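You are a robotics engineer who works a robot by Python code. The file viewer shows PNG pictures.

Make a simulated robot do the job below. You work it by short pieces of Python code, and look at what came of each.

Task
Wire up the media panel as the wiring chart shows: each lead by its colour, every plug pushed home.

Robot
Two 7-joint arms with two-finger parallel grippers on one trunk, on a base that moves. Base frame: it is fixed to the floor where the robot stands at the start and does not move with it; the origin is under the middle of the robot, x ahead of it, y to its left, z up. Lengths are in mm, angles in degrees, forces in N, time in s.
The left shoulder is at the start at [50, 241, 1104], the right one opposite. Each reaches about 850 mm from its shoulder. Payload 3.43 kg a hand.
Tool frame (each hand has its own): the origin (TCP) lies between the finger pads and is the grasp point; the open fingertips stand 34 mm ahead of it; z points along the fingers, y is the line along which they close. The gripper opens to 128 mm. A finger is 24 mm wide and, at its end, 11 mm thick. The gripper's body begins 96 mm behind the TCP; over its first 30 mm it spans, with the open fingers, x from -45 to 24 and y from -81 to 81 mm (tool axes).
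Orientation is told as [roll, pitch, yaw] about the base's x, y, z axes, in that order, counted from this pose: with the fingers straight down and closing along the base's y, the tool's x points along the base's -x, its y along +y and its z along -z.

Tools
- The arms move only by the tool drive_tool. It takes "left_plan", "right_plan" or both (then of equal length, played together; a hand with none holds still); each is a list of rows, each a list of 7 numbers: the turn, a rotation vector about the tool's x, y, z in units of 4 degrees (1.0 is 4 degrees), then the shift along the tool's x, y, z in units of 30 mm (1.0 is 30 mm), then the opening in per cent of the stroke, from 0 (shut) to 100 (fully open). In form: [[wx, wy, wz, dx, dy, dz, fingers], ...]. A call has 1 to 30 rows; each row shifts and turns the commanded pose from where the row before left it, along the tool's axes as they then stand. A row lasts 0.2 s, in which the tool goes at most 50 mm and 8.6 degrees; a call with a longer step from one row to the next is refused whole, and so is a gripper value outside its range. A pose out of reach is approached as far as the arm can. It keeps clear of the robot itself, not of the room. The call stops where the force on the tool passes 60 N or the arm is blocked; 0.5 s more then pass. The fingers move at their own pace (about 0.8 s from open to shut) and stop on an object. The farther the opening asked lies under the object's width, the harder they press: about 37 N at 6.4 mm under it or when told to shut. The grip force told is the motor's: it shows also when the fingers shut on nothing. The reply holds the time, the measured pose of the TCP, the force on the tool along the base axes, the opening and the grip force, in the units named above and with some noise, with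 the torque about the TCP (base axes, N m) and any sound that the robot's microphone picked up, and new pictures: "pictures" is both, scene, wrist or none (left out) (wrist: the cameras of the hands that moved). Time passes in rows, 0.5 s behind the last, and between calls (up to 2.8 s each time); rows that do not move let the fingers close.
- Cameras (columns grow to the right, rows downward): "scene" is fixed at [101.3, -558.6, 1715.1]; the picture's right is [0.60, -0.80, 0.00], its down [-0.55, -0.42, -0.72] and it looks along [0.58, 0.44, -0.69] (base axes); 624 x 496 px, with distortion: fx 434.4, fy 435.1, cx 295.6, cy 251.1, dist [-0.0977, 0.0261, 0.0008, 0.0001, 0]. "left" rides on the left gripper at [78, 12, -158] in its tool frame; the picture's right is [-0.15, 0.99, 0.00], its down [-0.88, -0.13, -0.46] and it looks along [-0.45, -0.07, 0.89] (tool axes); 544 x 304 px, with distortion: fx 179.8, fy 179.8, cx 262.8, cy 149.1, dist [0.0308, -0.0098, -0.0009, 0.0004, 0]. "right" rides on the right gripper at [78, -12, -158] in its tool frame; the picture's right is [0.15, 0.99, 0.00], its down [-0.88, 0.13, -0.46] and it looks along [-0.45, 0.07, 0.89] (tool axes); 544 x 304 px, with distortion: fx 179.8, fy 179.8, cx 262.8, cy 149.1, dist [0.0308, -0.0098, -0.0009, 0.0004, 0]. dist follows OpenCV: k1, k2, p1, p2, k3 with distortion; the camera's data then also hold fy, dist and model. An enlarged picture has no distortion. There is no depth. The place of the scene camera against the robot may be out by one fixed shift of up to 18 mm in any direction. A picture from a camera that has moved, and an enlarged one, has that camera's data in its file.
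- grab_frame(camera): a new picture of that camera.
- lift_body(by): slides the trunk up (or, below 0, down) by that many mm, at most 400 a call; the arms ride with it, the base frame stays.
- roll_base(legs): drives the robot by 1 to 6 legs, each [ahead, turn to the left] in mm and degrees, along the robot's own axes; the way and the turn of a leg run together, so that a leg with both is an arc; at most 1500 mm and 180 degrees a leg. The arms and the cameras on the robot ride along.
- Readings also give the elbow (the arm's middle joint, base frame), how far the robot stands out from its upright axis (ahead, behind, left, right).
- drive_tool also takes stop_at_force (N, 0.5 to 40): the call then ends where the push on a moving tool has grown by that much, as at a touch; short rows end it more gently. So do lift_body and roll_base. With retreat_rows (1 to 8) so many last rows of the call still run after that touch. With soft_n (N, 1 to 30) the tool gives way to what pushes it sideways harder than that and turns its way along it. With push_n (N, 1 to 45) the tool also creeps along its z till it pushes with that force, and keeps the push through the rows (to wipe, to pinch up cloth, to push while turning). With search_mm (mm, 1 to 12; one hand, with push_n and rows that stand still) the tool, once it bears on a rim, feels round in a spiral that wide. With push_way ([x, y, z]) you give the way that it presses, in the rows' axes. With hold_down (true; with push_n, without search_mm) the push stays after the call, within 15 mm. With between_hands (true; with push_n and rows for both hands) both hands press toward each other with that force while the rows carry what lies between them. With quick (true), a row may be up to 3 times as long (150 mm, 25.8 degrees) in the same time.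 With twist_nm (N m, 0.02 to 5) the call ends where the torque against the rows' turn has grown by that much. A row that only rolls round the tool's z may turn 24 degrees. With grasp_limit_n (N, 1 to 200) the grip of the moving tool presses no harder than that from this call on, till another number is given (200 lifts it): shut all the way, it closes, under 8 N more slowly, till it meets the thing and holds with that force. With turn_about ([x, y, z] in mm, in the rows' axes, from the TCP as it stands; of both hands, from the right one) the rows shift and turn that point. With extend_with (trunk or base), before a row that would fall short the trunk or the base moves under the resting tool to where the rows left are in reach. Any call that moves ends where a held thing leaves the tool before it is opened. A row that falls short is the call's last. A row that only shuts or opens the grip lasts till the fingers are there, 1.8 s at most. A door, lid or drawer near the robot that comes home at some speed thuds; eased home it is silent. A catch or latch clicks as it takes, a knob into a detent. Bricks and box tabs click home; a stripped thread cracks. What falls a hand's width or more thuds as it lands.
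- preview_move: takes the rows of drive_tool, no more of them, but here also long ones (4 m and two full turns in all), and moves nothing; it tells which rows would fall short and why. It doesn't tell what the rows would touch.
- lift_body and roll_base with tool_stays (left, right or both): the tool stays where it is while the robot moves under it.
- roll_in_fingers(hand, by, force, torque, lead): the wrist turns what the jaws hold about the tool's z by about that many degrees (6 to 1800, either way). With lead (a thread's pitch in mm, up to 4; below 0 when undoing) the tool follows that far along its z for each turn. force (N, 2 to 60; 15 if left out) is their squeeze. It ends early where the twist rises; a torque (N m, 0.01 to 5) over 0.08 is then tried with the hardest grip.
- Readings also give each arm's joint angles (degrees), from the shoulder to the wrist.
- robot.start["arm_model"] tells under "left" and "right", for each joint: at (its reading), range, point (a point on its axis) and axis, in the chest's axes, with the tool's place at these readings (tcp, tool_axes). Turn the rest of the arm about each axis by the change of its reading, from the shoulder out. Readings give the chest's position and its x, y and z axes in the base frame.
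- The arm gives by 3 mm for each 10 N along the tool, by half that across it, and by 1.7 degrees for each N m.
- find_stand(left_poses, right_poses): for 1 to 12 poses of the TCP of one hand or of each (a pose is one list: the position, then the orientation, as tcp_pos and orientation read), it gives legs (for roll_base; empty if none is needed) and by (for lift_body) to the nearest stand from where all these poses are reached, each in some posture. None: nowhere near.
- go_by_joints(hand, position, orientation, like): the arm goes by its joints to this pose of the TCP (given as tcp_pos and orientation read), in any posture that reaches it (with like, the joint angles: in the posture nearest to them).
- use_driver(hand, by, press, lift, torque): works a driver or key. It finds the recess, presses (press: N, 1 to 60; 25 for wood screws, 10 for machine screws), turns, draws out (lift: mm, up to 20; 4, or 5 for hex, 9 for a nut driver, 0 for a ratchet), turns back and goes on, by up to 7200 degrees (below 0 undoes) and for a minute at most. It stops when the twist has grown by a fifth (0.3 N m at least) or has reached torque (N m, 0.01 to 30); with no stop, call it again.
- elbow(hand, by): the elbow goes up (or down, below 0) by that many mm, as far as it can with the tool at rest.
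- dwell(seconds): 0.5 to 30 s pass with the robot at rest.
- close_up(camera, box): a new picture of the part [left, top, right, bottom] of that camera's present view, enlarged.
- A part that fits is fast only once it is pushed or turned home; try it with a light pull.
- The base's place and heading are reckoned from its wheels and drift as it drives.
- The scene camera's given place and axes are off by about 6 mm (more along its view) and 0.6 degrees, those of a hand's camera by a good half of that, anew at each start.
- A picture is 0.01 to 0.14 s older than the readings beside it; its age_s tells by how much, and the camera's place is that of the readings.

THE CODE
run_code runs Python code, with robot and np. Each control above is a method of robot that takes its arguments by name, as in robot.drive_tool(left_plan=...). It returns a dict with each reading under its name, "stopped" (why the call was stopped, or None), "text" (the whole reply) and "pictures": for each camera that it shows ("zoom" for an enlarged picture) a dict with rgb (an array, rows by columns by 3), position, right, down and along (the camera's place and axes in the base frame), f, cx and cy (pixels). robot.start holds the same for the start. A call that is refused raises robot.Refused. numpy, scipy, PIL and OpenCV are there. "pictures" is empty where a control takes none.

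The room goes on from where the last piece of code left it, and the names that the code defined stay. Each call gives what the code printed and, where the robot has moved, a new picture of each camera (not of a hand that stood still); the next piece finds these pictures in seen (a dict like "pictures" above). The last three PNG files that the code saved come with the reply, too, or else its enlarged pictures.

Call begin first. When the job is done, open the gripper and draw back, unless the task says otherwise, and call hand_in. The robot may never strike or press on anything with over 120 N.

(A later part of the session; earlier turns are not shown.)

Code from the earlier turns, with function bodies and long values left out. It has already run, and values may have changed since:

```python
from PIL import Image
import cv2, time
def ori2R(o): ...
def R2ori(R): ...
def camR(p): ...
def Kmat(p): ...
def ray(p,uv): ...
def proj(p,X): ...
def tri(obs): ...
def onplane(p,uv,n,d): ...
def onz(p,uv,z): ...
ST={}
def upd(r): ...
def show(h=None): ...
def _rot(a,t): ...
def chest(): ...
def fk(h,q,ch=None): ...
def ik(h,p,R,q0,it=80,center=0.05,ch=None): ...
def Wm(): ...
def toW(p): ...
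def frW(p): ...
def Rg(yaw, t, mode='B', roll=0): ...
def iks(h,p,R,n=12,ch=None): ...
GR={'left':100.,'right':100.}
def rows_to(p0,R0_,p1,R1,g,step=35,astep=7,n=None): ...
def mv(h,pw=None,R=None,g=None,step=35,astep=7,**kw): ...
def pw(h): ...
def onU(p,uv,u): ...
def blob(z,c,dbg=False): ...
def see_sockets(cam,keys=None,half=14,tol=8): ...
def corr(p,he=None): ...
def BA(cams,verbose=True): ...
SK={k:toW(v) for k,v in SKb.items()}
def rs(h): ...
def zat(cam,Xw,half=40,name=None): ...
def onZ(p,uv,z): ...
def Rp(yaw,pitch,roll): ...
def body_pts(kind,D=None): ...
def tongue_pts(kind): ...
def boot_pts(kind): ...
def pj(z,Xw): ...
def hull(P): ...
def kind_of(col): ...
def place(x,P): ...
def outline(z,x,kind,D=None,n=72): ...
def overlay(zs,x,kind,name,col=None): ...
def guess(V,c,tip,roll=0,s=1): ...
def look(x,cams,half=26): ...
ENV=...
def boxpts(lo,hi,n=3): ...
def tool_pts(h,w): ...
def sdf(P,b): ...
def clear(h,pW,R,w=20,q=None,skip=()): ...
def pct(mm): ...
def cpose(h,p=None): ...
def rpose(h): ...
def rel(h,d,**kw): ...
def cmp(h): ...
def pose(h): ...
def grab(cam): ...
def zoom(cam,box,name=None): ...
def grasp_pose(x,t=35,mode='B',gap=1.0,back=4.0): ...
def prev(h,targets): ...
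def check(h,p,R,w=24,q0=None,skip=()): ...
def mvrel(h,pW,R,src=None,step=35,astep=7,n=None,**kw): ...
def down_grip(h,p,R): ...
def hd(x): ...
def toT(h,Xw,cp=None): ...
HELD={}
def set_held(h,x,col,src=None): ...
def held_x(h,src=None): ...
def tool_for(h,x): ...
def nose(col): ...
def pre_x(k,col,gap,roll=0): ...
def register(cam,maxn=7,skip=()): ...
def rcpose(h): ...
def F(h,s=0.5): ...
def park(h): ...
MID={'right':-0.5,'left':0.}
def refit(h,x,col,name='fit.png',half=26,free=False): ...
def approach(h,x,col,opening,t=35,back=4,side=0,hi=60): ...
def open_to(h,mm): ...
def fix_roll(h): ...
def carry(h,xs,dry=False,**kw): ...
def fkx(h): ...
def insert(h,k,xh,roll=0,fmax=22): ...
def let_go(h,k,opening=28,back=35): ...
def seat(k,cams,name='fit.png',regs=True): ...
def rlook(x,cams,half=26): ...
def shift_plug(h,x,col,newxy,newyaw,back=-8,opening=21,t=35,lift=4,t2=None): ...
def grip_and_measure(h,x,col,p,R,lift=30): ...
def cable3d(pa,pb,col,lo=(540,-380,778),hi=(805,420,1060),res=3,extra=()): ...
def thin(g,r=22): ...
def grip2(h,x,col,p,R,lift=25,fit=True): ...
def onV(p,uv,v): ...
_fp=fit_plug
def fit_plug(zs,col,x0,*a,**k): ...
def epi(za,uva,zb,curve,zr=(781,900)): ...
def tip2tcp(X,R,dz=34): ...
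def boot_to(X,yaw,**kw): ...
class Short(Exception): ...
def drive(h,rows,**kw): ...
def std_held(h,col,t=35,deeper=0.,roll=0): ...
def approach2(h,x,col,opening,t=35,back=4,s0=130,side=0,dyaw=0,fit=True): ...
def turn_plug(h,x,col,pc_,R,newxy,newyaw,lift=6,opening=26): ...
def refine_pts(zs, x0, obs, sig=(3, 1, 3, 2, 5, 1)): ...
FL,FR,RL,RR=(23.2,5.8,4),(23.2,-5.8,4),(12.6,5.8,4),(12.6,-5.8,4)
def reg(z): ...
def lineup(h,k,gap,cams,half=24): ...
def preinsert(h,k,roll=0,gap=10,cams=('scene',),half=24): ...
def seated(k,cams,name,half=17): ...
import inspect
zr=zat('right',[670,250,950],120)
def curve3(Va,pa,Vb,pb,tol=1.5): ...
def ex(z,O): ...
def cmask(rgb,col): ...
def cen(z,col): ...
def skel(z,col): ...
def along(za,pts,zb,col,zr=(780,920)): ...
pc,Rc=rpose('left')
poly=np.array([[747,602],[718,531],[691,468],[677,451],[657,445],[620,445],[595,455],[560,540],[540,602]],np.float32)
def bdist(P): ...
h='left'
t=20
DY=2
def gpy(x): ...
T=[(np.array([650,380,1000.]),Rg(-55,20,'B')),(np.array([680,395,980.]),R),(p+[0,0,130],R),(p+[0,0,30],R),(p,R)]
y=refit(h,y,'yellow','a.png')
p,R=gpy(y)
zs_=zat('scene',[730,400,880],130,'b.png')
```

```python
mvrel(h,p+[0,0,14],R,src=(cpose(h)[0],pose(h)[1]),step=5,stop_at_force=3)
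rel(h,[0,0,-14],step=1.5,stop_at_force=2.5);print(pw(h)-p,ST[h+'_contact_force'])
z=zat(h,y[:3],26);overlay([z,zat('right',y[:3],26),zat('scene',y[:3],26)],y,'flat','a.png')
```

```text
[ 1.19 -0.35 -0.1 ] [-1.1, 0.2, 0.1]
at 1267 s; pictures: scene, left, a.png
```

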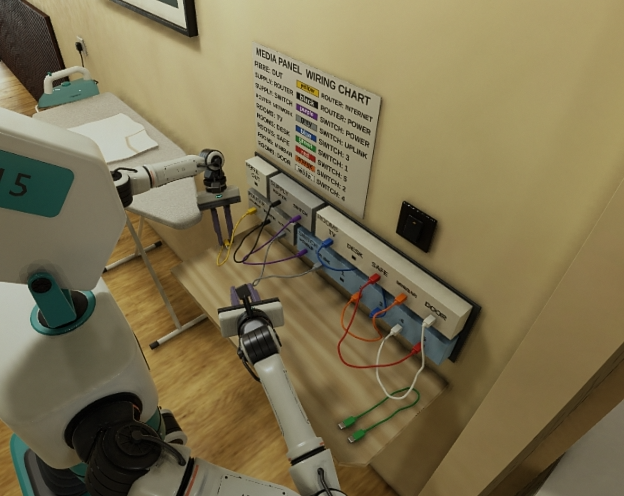

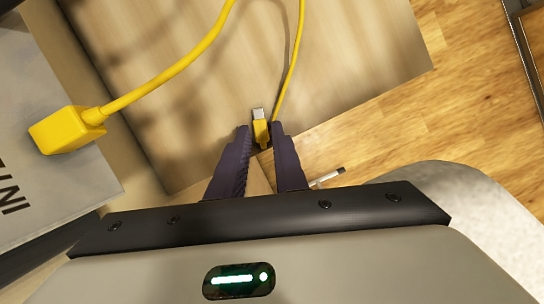

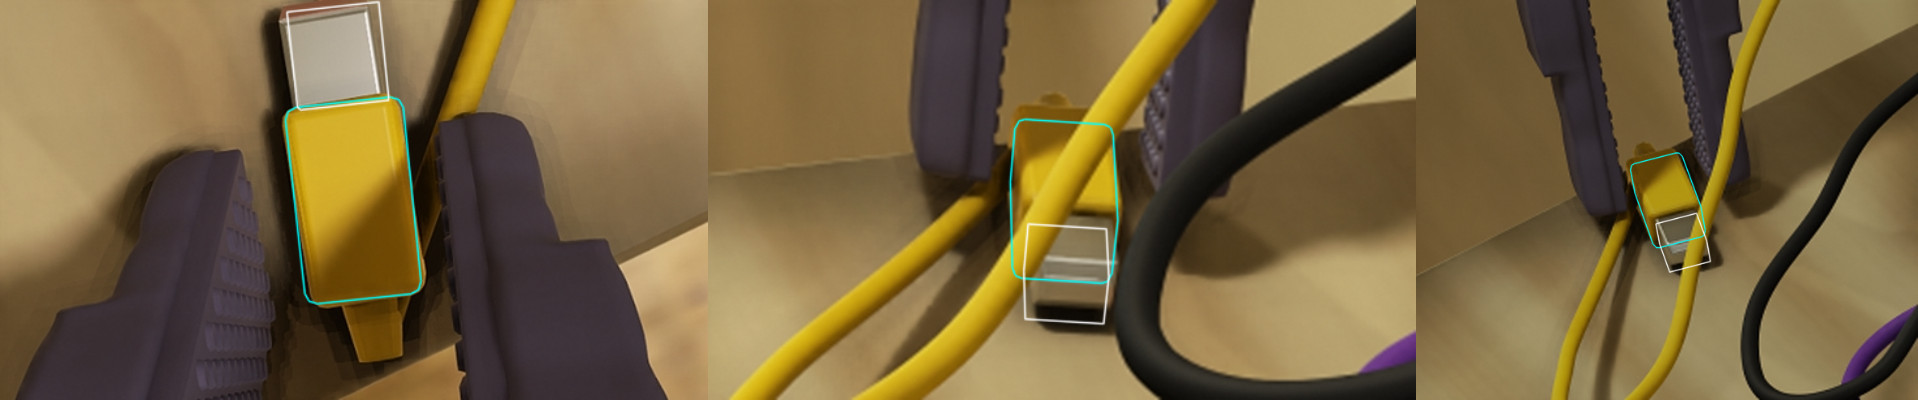

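```python
rel(h,[-1,0,-.5]);GR[h]=0.
drive(h,[[0,0,0,0,0,0,0.]]*2);print('grip',ST[h+'_gripper_width'],ST[h+'_grip_force'],ST[h+'_contact_force'])
zs=[zat(h,y[:3],26),zat('right',y[:3],26),zat('scene',y[:3],26)];overlay(zs,y,'flat','a.png')
```

```text
grip 14.0 36.7 [0.3, -0.6, 0.6]
at 1269 s; pictures: scene, left, a.png
```

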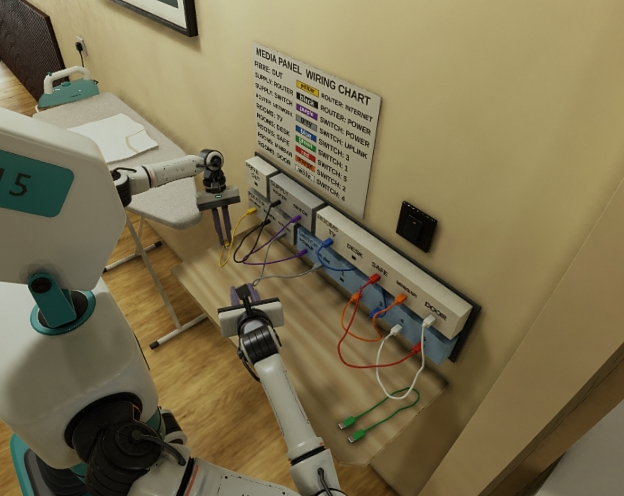

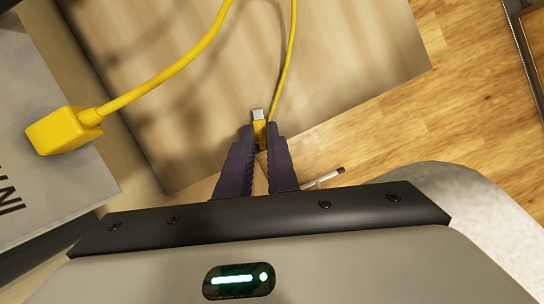

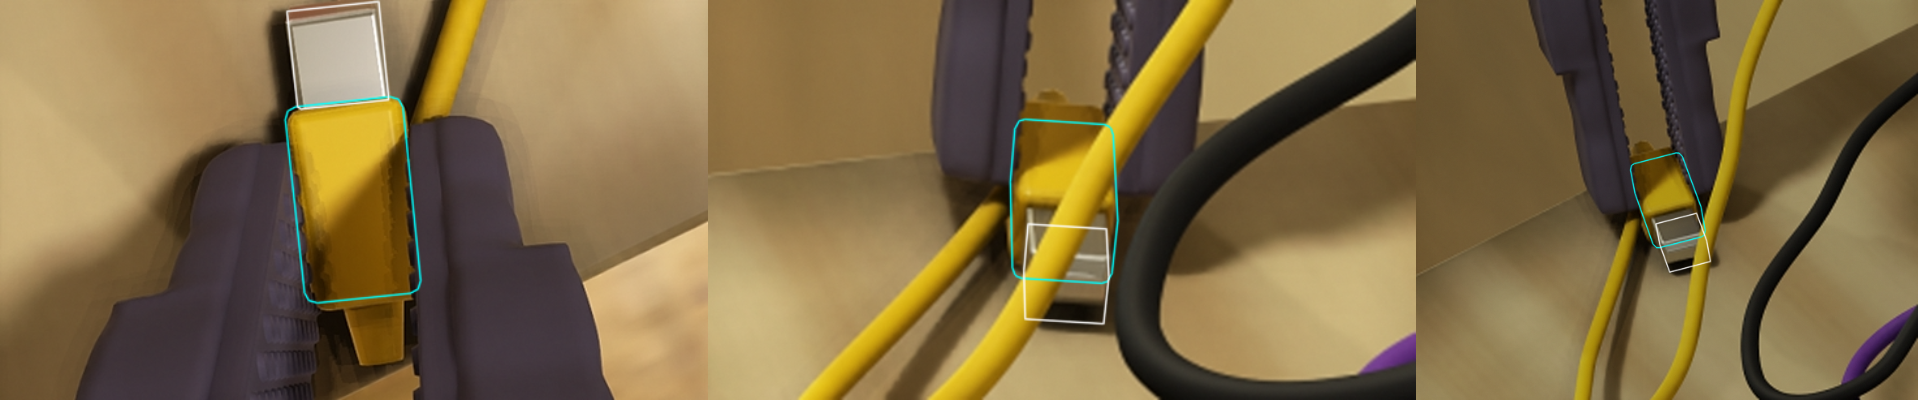

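```python
xx=y.copy();xx[:3]+=[0,0,1.5];xx[3]+=1;xx[4]=3;xx[5]=0
xx=_fp([zs[0]],'yellow',xx,sig=[20,20,.02,3,.02,.01],table=False,name='held.png',excl=lambda z,O:(lambda a,b:(lambda s:(s>0)&(s<1))((O-a)@(b-a)/((b-a)@(b-a))))(*pj(z,place(xx,np.array([[-10.5,0,6],[8,0,6.]])))))
set_held(h,xx,'yellow',cpose(h));fix_roll(h)
rel(h,[0,0,50],step=8,stop_at_force=3)
carry(h,[np.r_[695,380,905,-105,3,0],np.r_[680,370,950,-55,3,0],np.r_[690,345,995,0,0,0],np.r_[745,332,1005,0,0,0]],step=12,astep=5,stop_at_force=3)
p_=[665,70,1060];R_=Rg(72,72,'B');check('right',p_,R_,28);mv('right',[590,40,1060],R_,step=20);mv('right',p_,R_,step=20)
xh,zs=preinsert('left','OUT',0,12,cams=('right','scene'),half=24)
for z in zs: print('socket px',proj(z,frW(SK['OUT']))[0]*400/z['rgb'].shape[0])
```

```text
yellow x [ 719.1  382.1  787.8 -114.7    3.     0. ] low 781.2 med 0.13 inl 0.77 
left q [ 99.  54. -95.  61. -67.  95. -88.] err 0.0 margin 20 elbow [ 412.  500. 1132.] [(33, 'body', 'panel'), (55, 'fing', 'board'), (57, 'wrist', 'wall')]
left q [101.  68. -86.  90. -77.  86. -23.] err 0.0 margin 29 elbow [ 346.  545. 1129.] [(94, 'fing', 'board'), (104, 'body', 'panel'), (104, 'fing', 'pl_INT')]
left q [115.  58. -96.  96. -87.  92.  46.] err 0.0 margin 23 elbow [ 381.  515. 1177.] [(109, 'cam', 'wall'), (115, 'fing', 'panel'), (120, 'fing', 'pl_SR')]
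left q [114.  48. -98.  81. -87.  90.  41.] err 0.0 margin 25 elbow [ 418.  478. 1191.] [(54, 'cam', 'wall'), (60, 'fing', 'panel'), (79, 'body', 'panel')]
every row is in reach
left [ 745.4  330.8 1004.9   -0.1    0.2   -0.2] [-0.3  -0.98 -0.3 ] 14.0 [111.9, 47.7, -93.7, 80.8, -88.4, 91.7, 40.7]
right q [ 75.  35. -64. 102. -82.  39. -17.] err 0.0 margin 42 elbow [ 440. -383. 1038.] [(93, 'fing', 'pl_TV'), (97, 'body', 'panel'), (97, 'body', 'pl_TV')]
left q [113.  43. -97.  72. -87.  89.  37.] err 0.0 margin 26 elbow [ 435.  458. 1193.] [(26, 'cam', 'wall'), (32, 'fing', 'panel'), (55, 'body', 'panel')]
reg left ['OUT'] [-0.   -0.19 -0.01 -0.01  0.   -0.  ] res 0.0
reg right ['OUT'] [ 0.31 -0.36 -0.18 -0.02 -0.   -0.03] res 0.0
held rel [-13.9   0.4  -0.7   0.    0.1  -0.3] F [-0.19 -0.26  0.38]
socket px [346.27  11.93]
socket px [515.62 197.24]
socket px [321.63 168.52]
at 1289 s; pictures: scene, right, left, held.png, fit.png
```

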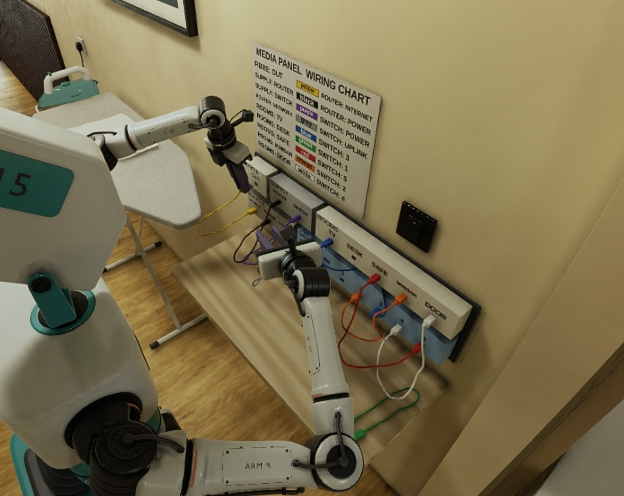

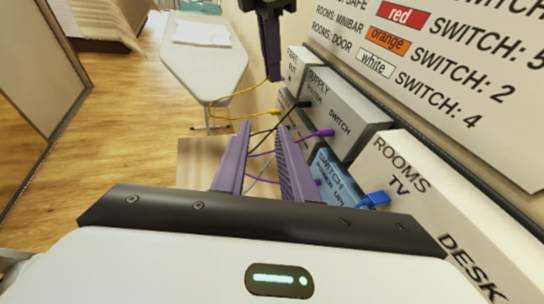

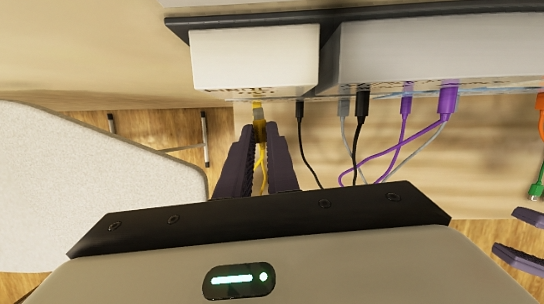

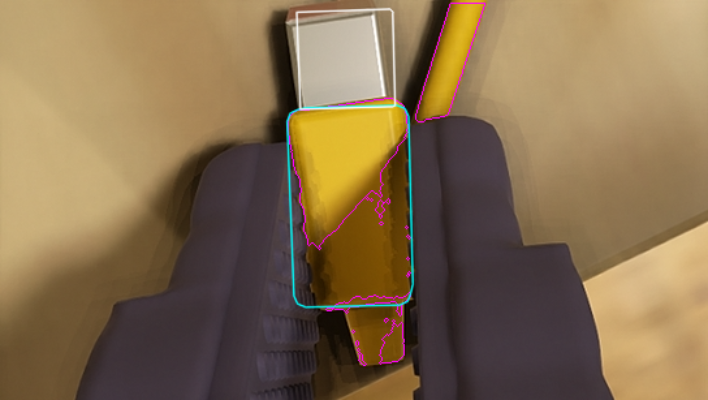

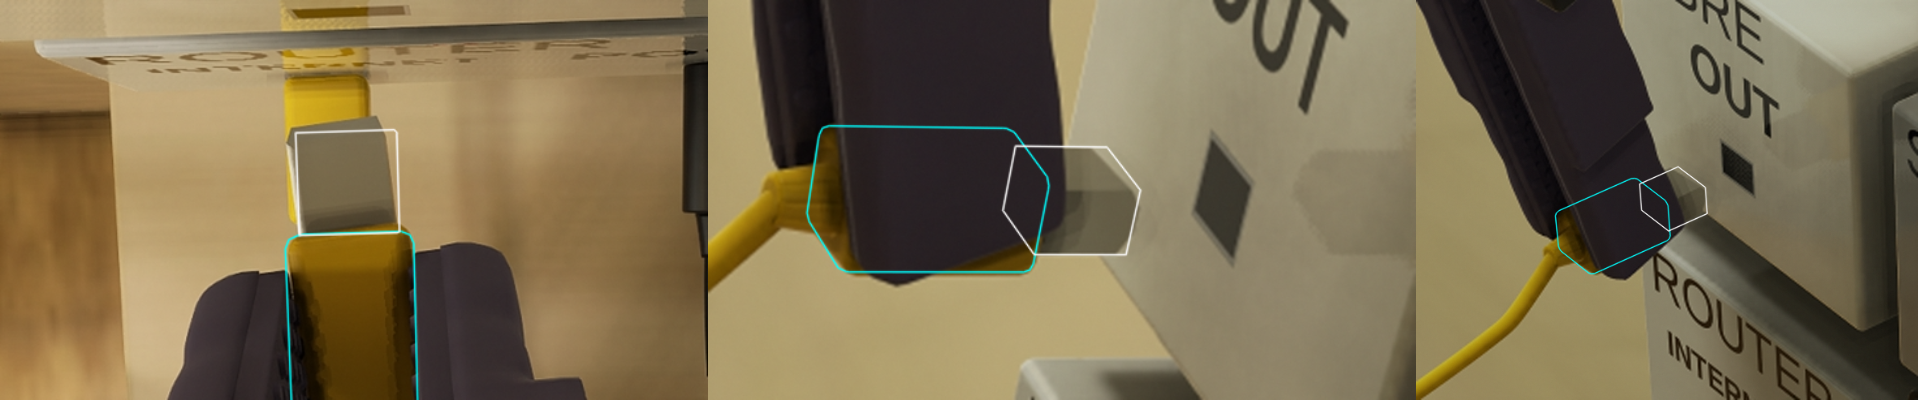

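```python
x2=refine_pts(zs,xh+[0,0,0,6,0,0],[(0,FL,(288,143)),(0,FR,(382,131)),(0,RL,(301,233)),(0,RR,(395,224)),(1,FR,(1131,191)),(1,(-21,0,0),(783,200))],sig=(3,2,3,1,8,.5))
overlay(zs,x2,'flat','a.png');print(x2)
```

```text
moved [ 0.7 -1.3  0.4  0.3 -2.9 -0. ] res [-0.1  0.2  0.2 -0.1 -0.2  0.1  0.1 -0.5  0.4  0.  -0.9 -0. ]
[ 771.65  330.52 1005.21    6.31   -2.85   -0.35]
at 1289 s; pictures: a.png
```

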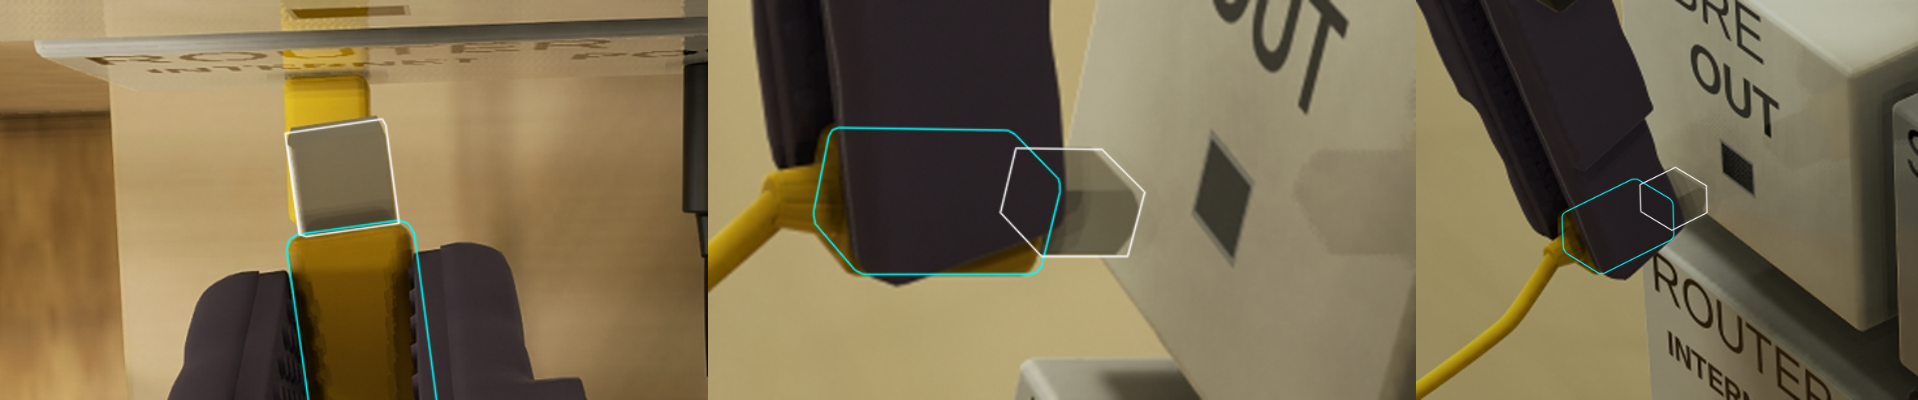

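```python
set_held('left',x2,'yellow',rcpose('left'));fix_roll('left');print(HELD['left'])
xh,zs=preinsert('left','OUT',0,9,cams=('right','scene'),half=24)
for z in zs: print('socket px',proj(z,frW(SK['OUT']))[0]*400/z['rgb'].shape[0])
```

```text
{'col': 'yellow', 'p': array([ 3.05,  0.35, 34.05]), 'R': array([[ 0.94, -0.  ,  0.34],
       [-0.  , -1.  ,  0.  ],
       [ 0.34, -0.  , -0.94]])}
left q [111.  46. -95.  76. -89.  87.  31.] err 0.0 margin 28 elbow [ 426.  472. 1184.] [(33, 'fing', 'panel'), (37, 'cam', 'wall'), (60, 'body', 'panel')]
reg left ['OUT'] [-0.25 -0.41 -0.05 -0.01  0.01 -0.  ] res 0.0
reg right ['OUT'] [-0.53  0.5   0.11  0.02  0.01  0.05] res 0.01
held rel [-9.9  0.9 -0.2 -0.1 -0.1  0.2] F [0.14 0.24 0.03]
socket px [327.59  38.77]
socket px [507.1  204.48]
socket px [312.37 172.14]
at 1291 s; pictures: scene, left, fit.png
```

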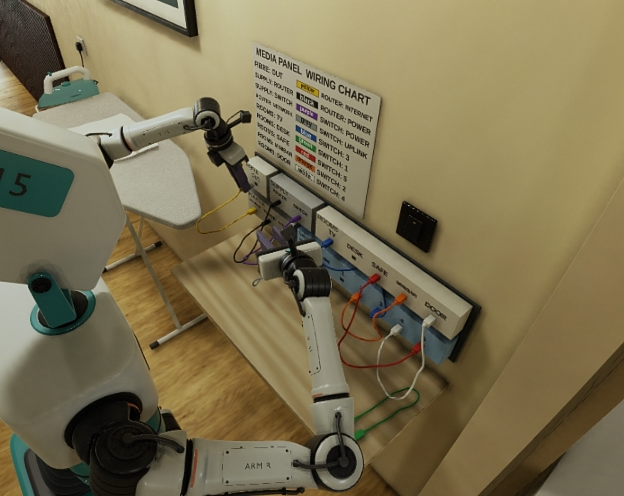

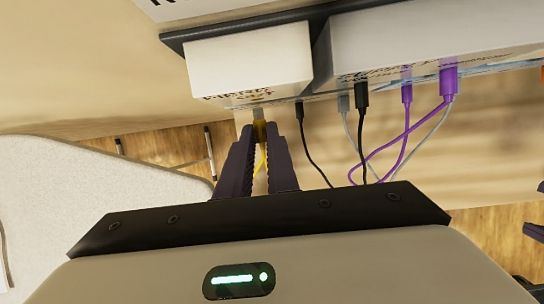

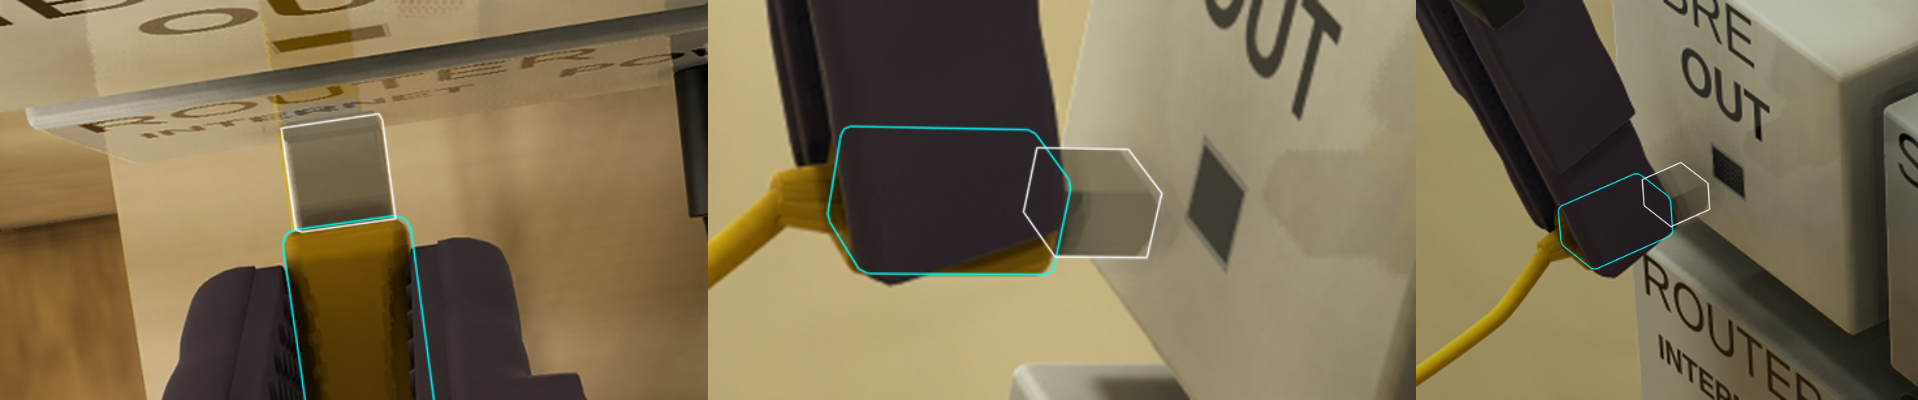

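```python
ok=insert('left','OUT',xh,0,fmax=20)
if ok:
    let_go('left','OUT',opening=26,back=35)
    register('right');x,zs=seated('OUT',['left','right','scene'],'a.png')
```

```text
[(-2.6, -0.0, -0.2, -0.0), (-1.0, -0.1, -0.0, -0.2), (0.6, -0.0, 0.4, 0.2), (1.7, 0.6, -0.4, 1.6), (2.5, 2.4, -0.6, 2.7), (5.2, 2.7, -0.4, 0.7), (5.9, 4.0, -0.7, 1.1), (7.5, 5.8, -0.4, 0.7), (8.4, 8.7, -0.2, 1.2), (9.2, 11.0, -0.8, 1.3), (13.2, 8.3, -0.7, 0.4), (13.6, 8.7, -1.3, 0.6), (12.6, 14.6, -0.1, 1.0), (12.8, 18.9, -0.6, 0.5), (12.9, 22.8, -0.2, 0.5)]
home [12.85 -0.89  2.4 ] 14.0
eased to [-3.03 -1.13 -0.88]
reg right [] [0. 0. 0. 0. 0. 0.] res None
   (not registered: left )
at 1315 s; pictures: scene, left, a.png
```

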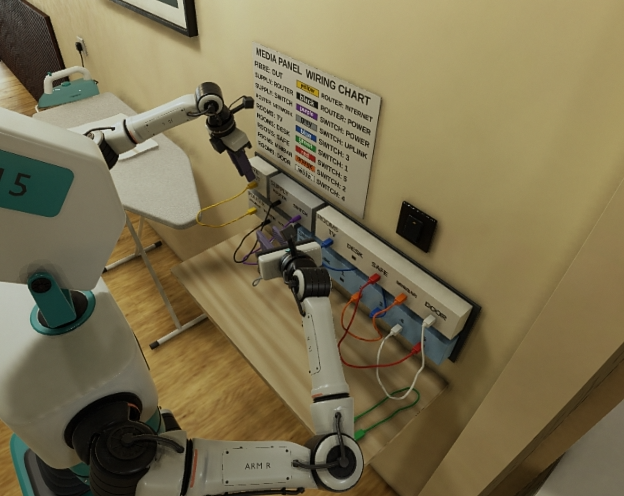

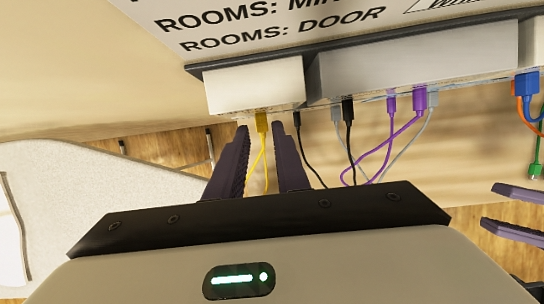

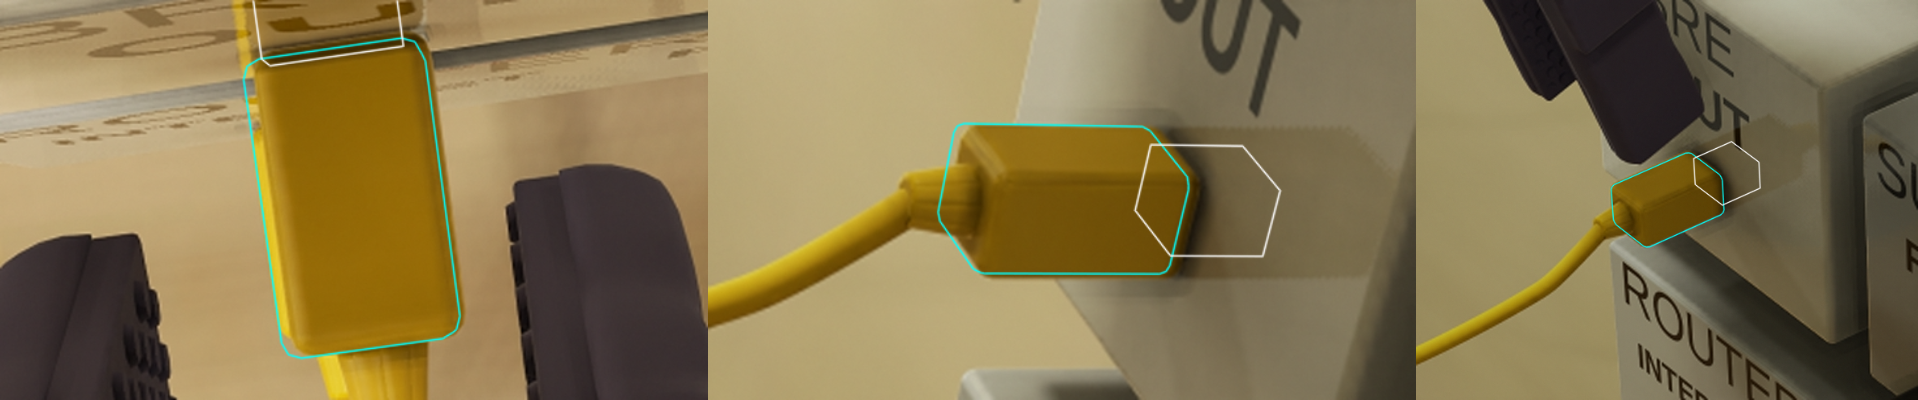

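```python
mv('right',[580,0,1070],step=25);mv('right',[560,-200,1030],Rg(60,35,'B'),step=30)
rel('left',[-100,-20,10],step=20)
mv('left',[620,120,1080],Rg(-35,40,'B'),step=25)
for t in (30,35,40):
    std_held('left','green',t=t);carry('left',[np.r_[740,-34,905,0,0,0],np.r_[798,-34,905,0,0,0]],dry=True)
x0=np.array([602,-286,786.3,170,0,0]);zs=look(x0,['scene'],45)
g1=fit_plug(zs,'green',x0,name='a.png');x0=np.array([597,-321,786.3,170,0,0]);g2=fit_plug(look(x0,['scene'],45),'green',x0,name='b.png')
z3=zat('scene',[690,-290,830],120,'c.png')
```

```text
!! off target by 4.8 mm 0.3 deg [78.8, 69.8, -52.0, 118.3, -72.7, 81.5, -11.5]
left q [ 103.    2. -101.   77. -105.   77.   80.] err 0.0 margin 25 elbow [ 507.  249. 1171.] [(53, 'fing', 'pl_S2'), (60, 'fing', 'pl_UP'), (68, 'fing', 'pl_TV')]
left q [  99.   -3.  -99.   60. -105.   74.   68.] err 0.0 margin 20 elbow [ 508.  225. 1151.] [(12, 'body', 'pl_TV'), (15, 'fing', 'panel'), (24, 'fing', 'pl_TV')]
every row is in reach
left q [ 104.    3. -102.   82. -110.   76.   86.] err 0.0 margin 26 elbow [ 507.  253. 1172.] [(55, 'fing', 'pl_S2'), (61, 'fing', 'pl_UP'), (72, 'fing', 'pl_TV')]
left q [ 100.   -1. -101.   66. -110.   72.   74.] err 0.0 margin 22 elbow [ 509.  235. 1153.] [(17, 'fing', 'panel'), (19, 'body', 'pl_TV'), (30, 'fing', 'pl_TV')]
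every row is in reach
left q [ 104.    3. -104.   86. -116.   76.   92.] err 0.0 margin 26 elbow [ 507.  255. 1173.] [(56, 'fing', 'pl_S2'), (63, 'fing', 'pl_UP'), (75, 'fing', 'pl_TV')]
left q [ 100.    0. -103.   72. -116.   71.   81.] err 0.0 margin 23 elbow [ 510.  241. 1155.] [(18, 'fing', 'panel'), (26, 'body', 'pl_TV'), (32, 'fing', 'pl_S2')]
every row is in reach
green x [ 752.3 -360.1  792.6  155.5    5.6   67.3] low 782.8 med 2.54 inl 0.41 
green x [ 611.3 -323.9  782.7  208.7   64.7   61.1] low 768.1 med 1.7 inl 0.19
at 1322 s; pictures: scene, right, left, a.png, b.png, c.png
```

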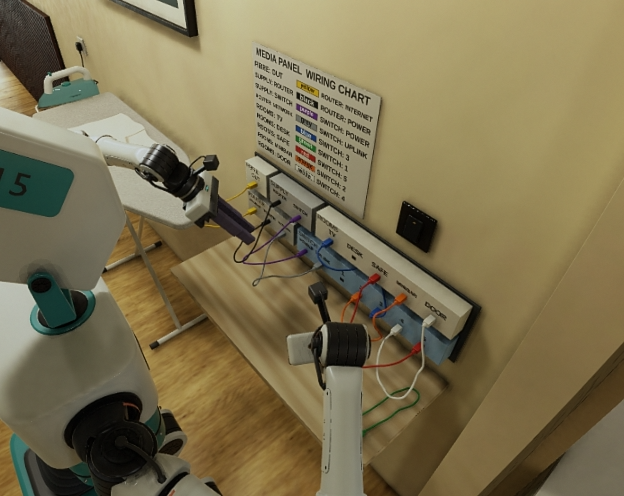

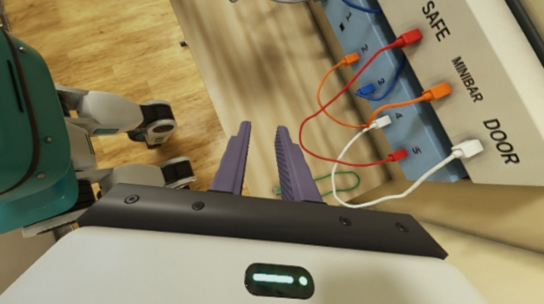

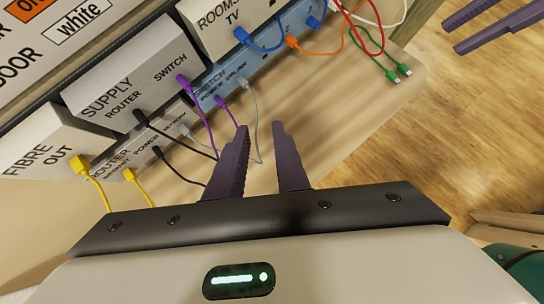

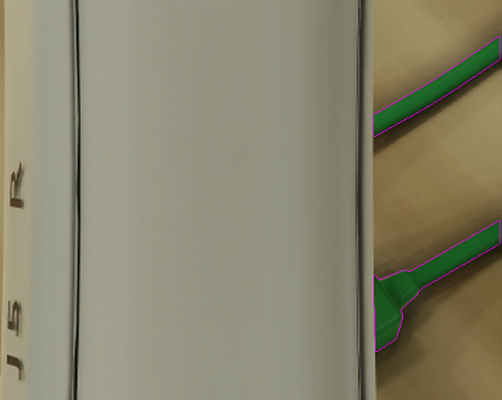

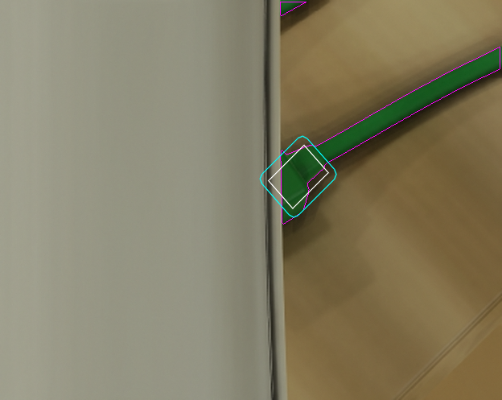

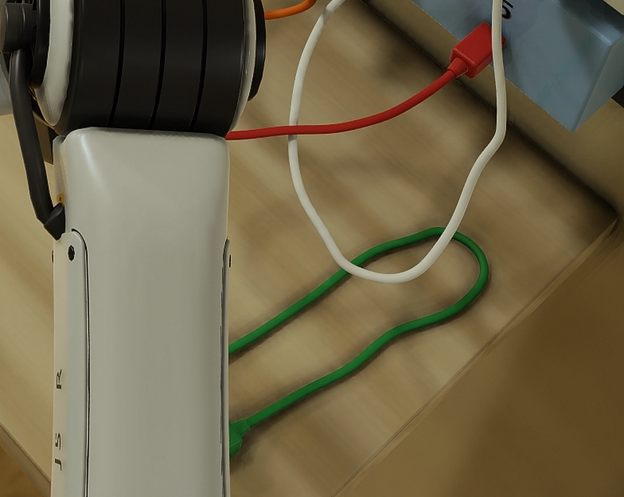

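```python
x0=np.array([602,-286,786.3,172,0,0]);g1=fit_plug(look(x0,['left'],45),'green',x0,name='a.png')
x0=np.array([597,-321,786.3,172,0,0]);g2=fit_plug(look(x0,['left'],45),'green',x0,name='b.png')
g1[2]=786.3;g1[4:]=0
for t in (20,24):
    p,R=grasp_pose(g1,t,back=4);zt=Wm().T@R[:,2]
    q=check('right',[540,-300,960],Rg(115,20,'B'),24);check('right',p,R,24,q0=q);check('right',p+[-20,0,100],R,24,q0=q)
    print(prev('right',[(np.array([540,-280,980.]),Rg(115,20,'B')),(p+[-30,0,130],R),(p-zt*45,R),(p,R)]))
    set_held('right',g1,'green',(frW(p),R));T=tool_for('right',np.r_[SK['DESK']-[12.65,0,0],0,0,0]);check('right',*T,14,q0=[90,56,-86,95,-111,66,40])
```

```text
green x [ 602.8 -281.4  788.8  171.6   -1.7    3.8] low 782.0 med 0.07 inl 0.98 
green x [ 597.4 -318.   787.2  173.8   -2.7   -0.9] low 780.5 med 0.03 inl 0.96 
right q [101.  69. -90.  99. -64.  98. -83.] err 0.0 margin 17 elbow [ 306. -499. 1129.] [(118, 'wrist', 'post'), (124, 'body', 'post'), (135, 'body', 'pl_DOOR')]
right q [  88.   42.  -99.   71.  -76.   96. -145.] err 0.0 margin 19 elbow [ 425. -412. 1093.] [(24, 'fing', 'table'), (30, 'wrist', 'pl_DOOR'), (33, 'fore', 'pl_DOOR')]
right q [ 103.   45. -104.   79.  -68.  103. -141.] err 0.0 margin 12 elbow [ 407. -427. 1150.] [(75, 'body', 'pl_MINI'), (85, 'body', 'pl_DOOR'), (91, 'body', 'panel')]
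every row is in reach
right q [110.  10. -96.  56. -86.  84.  44.] err 0.0 margin 31 elbow [ 478. -255. 1206.] [(12, 'fing', 'panel'), (17, 'cam', 'wall'), (43, 'body', 'panel')]
right q [101.  69. -90.  99. -64.  98. -83.] err 0.0 margin 17 elbow [ 306. -499. 1129.] [(118, 'wrist', 'post'), (124, 'body', 'post'), (135, 'body', 'pl_DOOR')]
right q [  88.   38. -100.   64.  -74.   99. -148.] err 0.0 margin 16 elbow [ 436. -398. 1090.] [(12, 'wrist', 'pl_DOOR'), (14, 'fore', 'pl_DOOR'), (21, 'wrist', 'pl_MINI')]
right q [ 102.   42. -105.   73.  -65.  106. -143.] err 0.0 margin 9 elbow [ 418. -416. 1149.] [(63, 'body', 'pl_MINI'), (73, 'body', 'pl_DOOR'), (73, 'wrist', 'panel')]
every row is in reach
right q [110.  13. -96.  63. -90.  82.  49.] err 0.0 margin 33 elbow [ 475. -272. 1206.] [(13, 'fing', 'panel'), (31, 'cam', 'wall'), (46, 'fing', 'pl_SAFE')]
at 1322 s; pictures: scene, a.png, b.png
```

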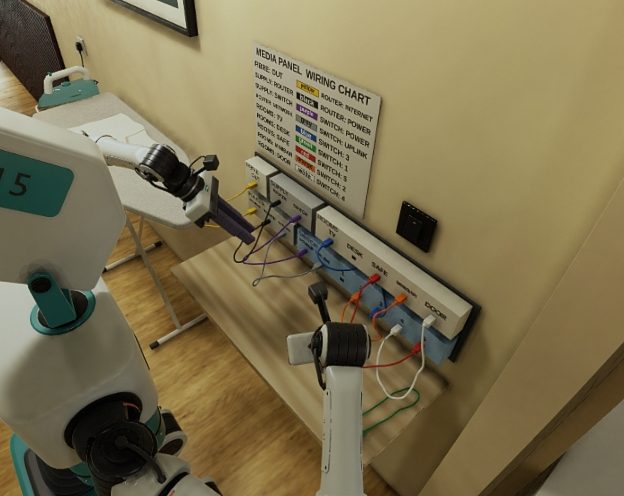

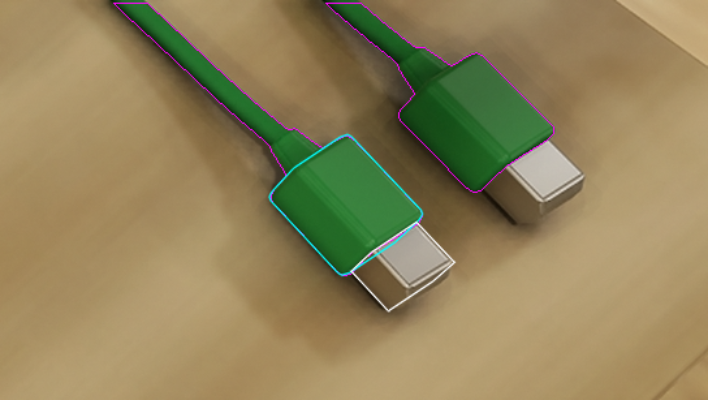

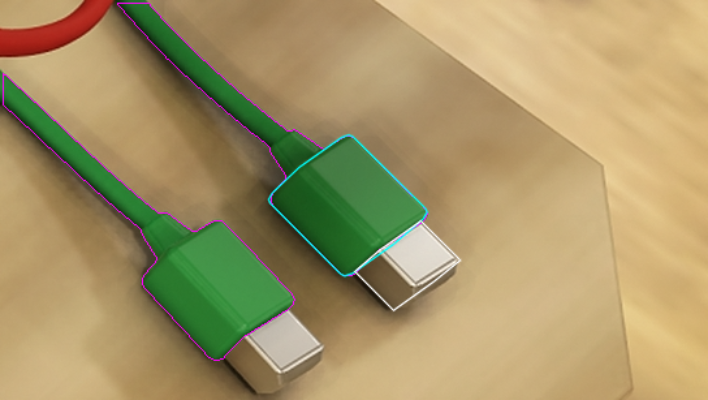

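```python
h='right';y=g1.copy()
def gpy(x):
    p,R=grasp_pose(x,20,back=4);return p-Wm().T@R[:,1]*MID[h],R
p,R=gpy(y);GR[h]=pct(24)
mv(h,[540,-280,980],Rg(115,20,'B'),step=20,astep=6)
mv(h,p+[-50,0,110],R,step=15,astep=6)
mv(h,p+[-35,0,45],R,step=10,stop_at_force=3);mv(h,p+[0,0,32],R,step=8,stop_at_force=3)
y=refit(h,y,'green','a.png');p,R=gpy(y);print((frW(p)-cpose(h)[0])@R,ST['right_joint angles'])
zl=zat('left',[680,-280,900],130,'b.png')
```

```text
!! off target by 4.0 mm 0.6 deg [75.6, 63.0, -54.9, 100.6, -71.2, 109.1, -74.4]
green x [ 602.4 -340.3  786.3  143.7   -0.    -0. ] low 780.2 med 0.01 inl 1.0 
[-44.22 -54.24  18.88] [88.5, 42.8, -94.6, 72.4, -77.4, 100.1, -143.2]
at 1332 s; pictures: scene, right, a.png, b.png
```

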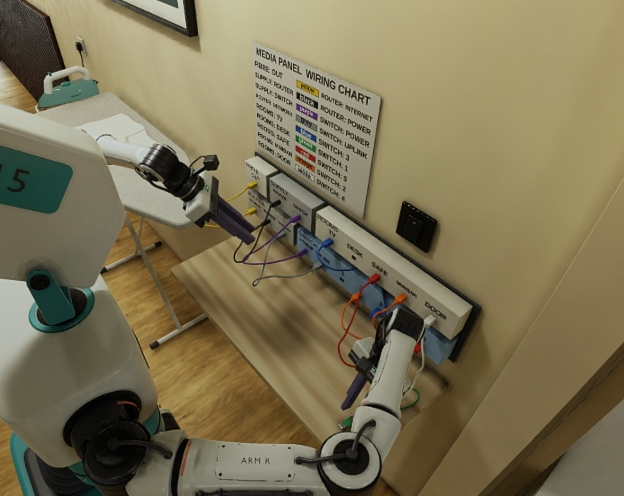

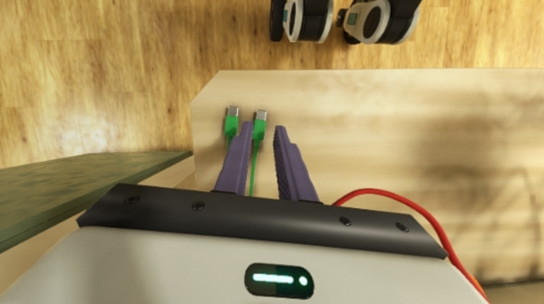

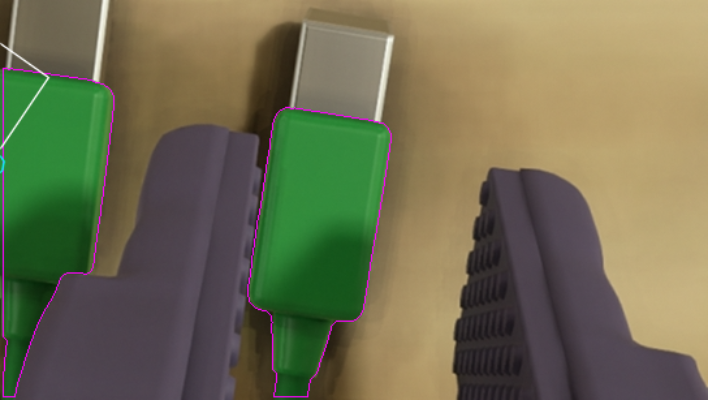

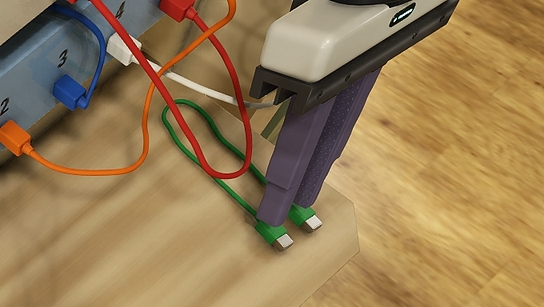

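```python
y=g1+[1,-4.5,0,0,0,0];y=refit(h,y,'green','a.png');p,R=gpy(y);print((frW(p)-cpose(h)[0])@R)
assert np.linalg.norm(y[:2]-g1[:2])<8
mvrel(h,p+[0,0,24],R,src=(cpose(h)[0],pose(h)[1]),step=5,stop_at_force=3)
y=refit(h,y,'green','a.png');p,R=gpy(y);print((frW(p)-cpose(h)[0])@R)
```

```text
green x [ 605.  -286.2  786.3  169.6   -0.     1.9] low 780.1 med 0.04 inl 0.98 
[-12.93  -4.2   30.27]
green x [ 605.  -285.4  786.3  169.7    0.     2. ] low 780.0 med 0.05 inl 0.98 
[-8.19  0.33 22.44]
at 1333 s; pictures: scene, right, a.png
```

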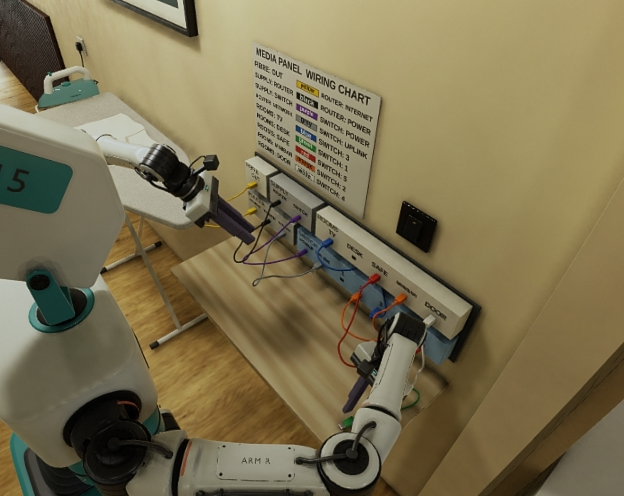

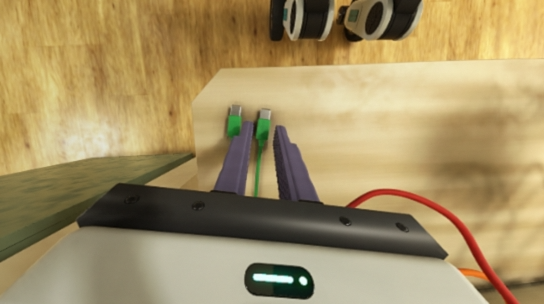

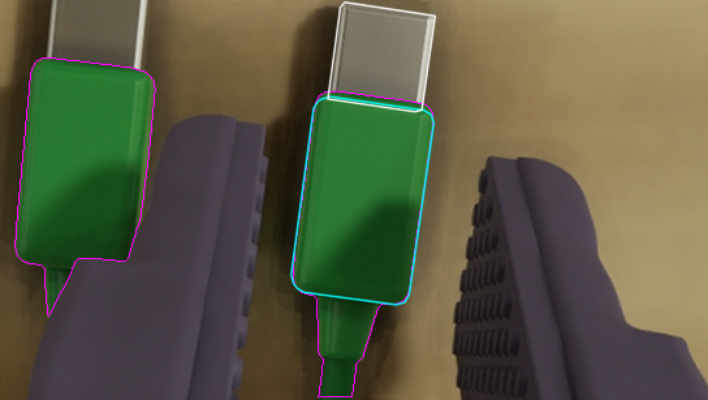

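```python
xx=grip2(h,y,'green',p,R,lift=12)
if xx is not None:
    P=[np.r_[550,-265,815,165,0,0],np.r_[530,-170,830,125,0,0],np.r_[560,-60,850,90,0,0]]
    carry(h,P,step=12,astep=5,stop_at_force=3)
    zl=zat('left',[630,-200,820],160,'b.png')
```

```text
STOP stopped in row 8 (right hand): the force on the tool changed by as much as was asked; the commanded pose now lies on the row's line, as far along as the tool got
touch at [-1.43 -0.32 -1.37] [-0.3, -0.3, -0.1]
grip 13.8 36.6 [0.0, -0.1, 0.2]
green x [ 604.2 -284.4  788.   169.9    0.     0. ] low 782.0 med 0.11 inl 0.81 
in hand [ 3.19 -0.49 33.97] axis [ 0.94 -0.01  0.35]
right q [  91.   51.  -99.   89.  -73.   95. -129.] err 0.0 margin 20 elbow [ 391. -448. 1109.] [(52, 'fing', 'table'), (81, 'body', 'pl_MINI'), (86, 'wrist', 'pl_DOOR')]
right q [ 87.  55. -91. 106. -73.  82. -78.] err 0.0 margin 33 elbow [ 374. -462. 1098.] [(67, 'fing', 'table'), (110, 'body', 'pl_MINI'), (124, 'body', 'pl_DOOR')]
right q [ 87.  44. -88. 111. -83.  72. -25.] err 0.0 margin 33 elbow [ 418. -422. 1098.] [(87, 'fing', 'table'), (133, 'body', 'pl_SAFE'), (140, 'body', 'pl_S3')]
every row is in reach
right [561.5 -59.1 850.9  90.   -0.   -0.1] [-0.35 -0.28  0.3 ] 13.8 [91.1, 43.6, -92.8, 111.2, -81.3, 69.4, -26.0]
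at 1351 s; pictures: scene, right, held.png, b.png
```

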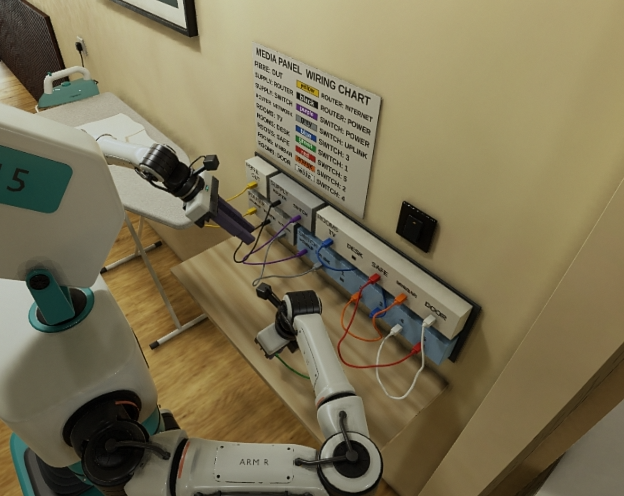

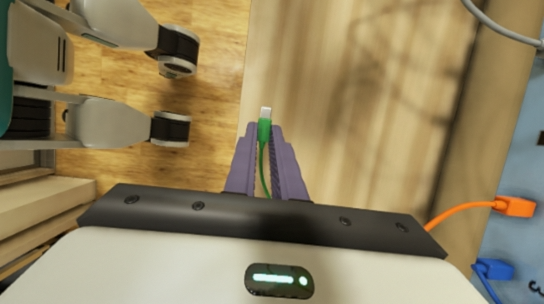

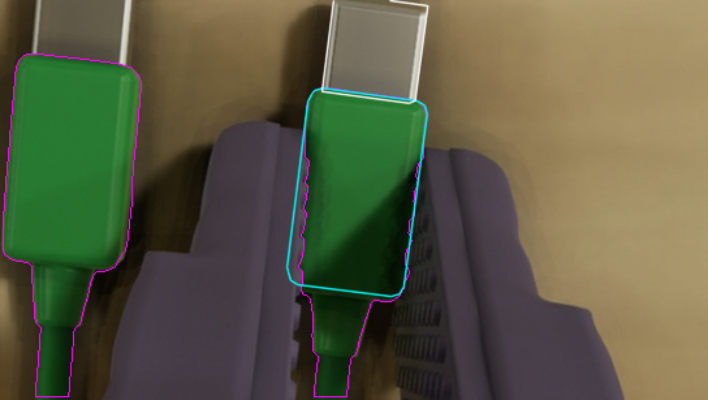

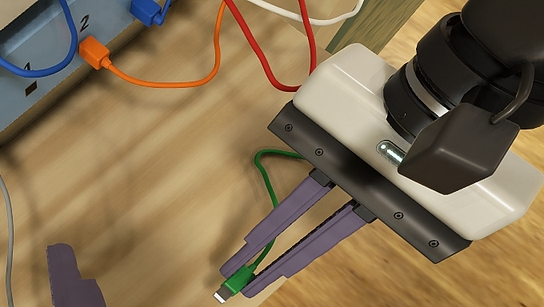

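```python
mv('left',[620,170,990],Rg(-65,65,'B'),step=20)
P=[np.r_[570,-110,950,75,10,0],np.r_[590,-130,1080,55,25,0],np.r_[620,-110,1180,40,35,0],np.r_[680,-30,1240,30,40,0]]
carry(h,P,step=14,astep=5);robot.dwell(seconds=3)
z3=zat('scene',[630,-60,880],120,'c.png');zl=zat('left',[630,-60,880],120,'b.png')
```

```text
right q [ 93.  60. -80. 116. -73.  72. -20.] err 0.0 margin 28 elbow [ 351. -476. 1123.] [(152, 'body', 'pl_MINI'), (154, 'body', 'pl_SAFE'), (165, 'body', 'pl_DOOR')]
right q [100.  68. -69. 120. -70.  69.  -0.] err 0.0 margin 24 elbow [ 305. -498. 1139.] [(193, 'fing', 'pl_SAFE'), (199, 'fing', 'pl_MINI'), (207, 'fing', 'panel')]
right q [110.  61. -66. 119. -81.  69.  25.] err 0.0 margin 25 elbow [ 330. -481. 1174.] [(222, 'fing', 'panel'), (223, 'fing', 'wall'), (233, 'fing', 'pl_SAFE')]
right q [120.  40. -74. 107. -97.  70.  45.] err 0.0 margin 37 elbow [ 394. -405. 1238.] [(170, 'fing', 'wall'), (216, 'body', 'wall'), (216, 'fing', 'panel')]
every row is in reach
right [ 679.2  -30.5 1240.6   29.9   40.    -0.1] [ 0.01  0.41 -0.1 ] 13.8 [123.8, 40.3, -78.3, 106.5, -94.7, 67.5, 45.0]
at 1365 s; pictures: scene, right, left, c.png, b.png
```

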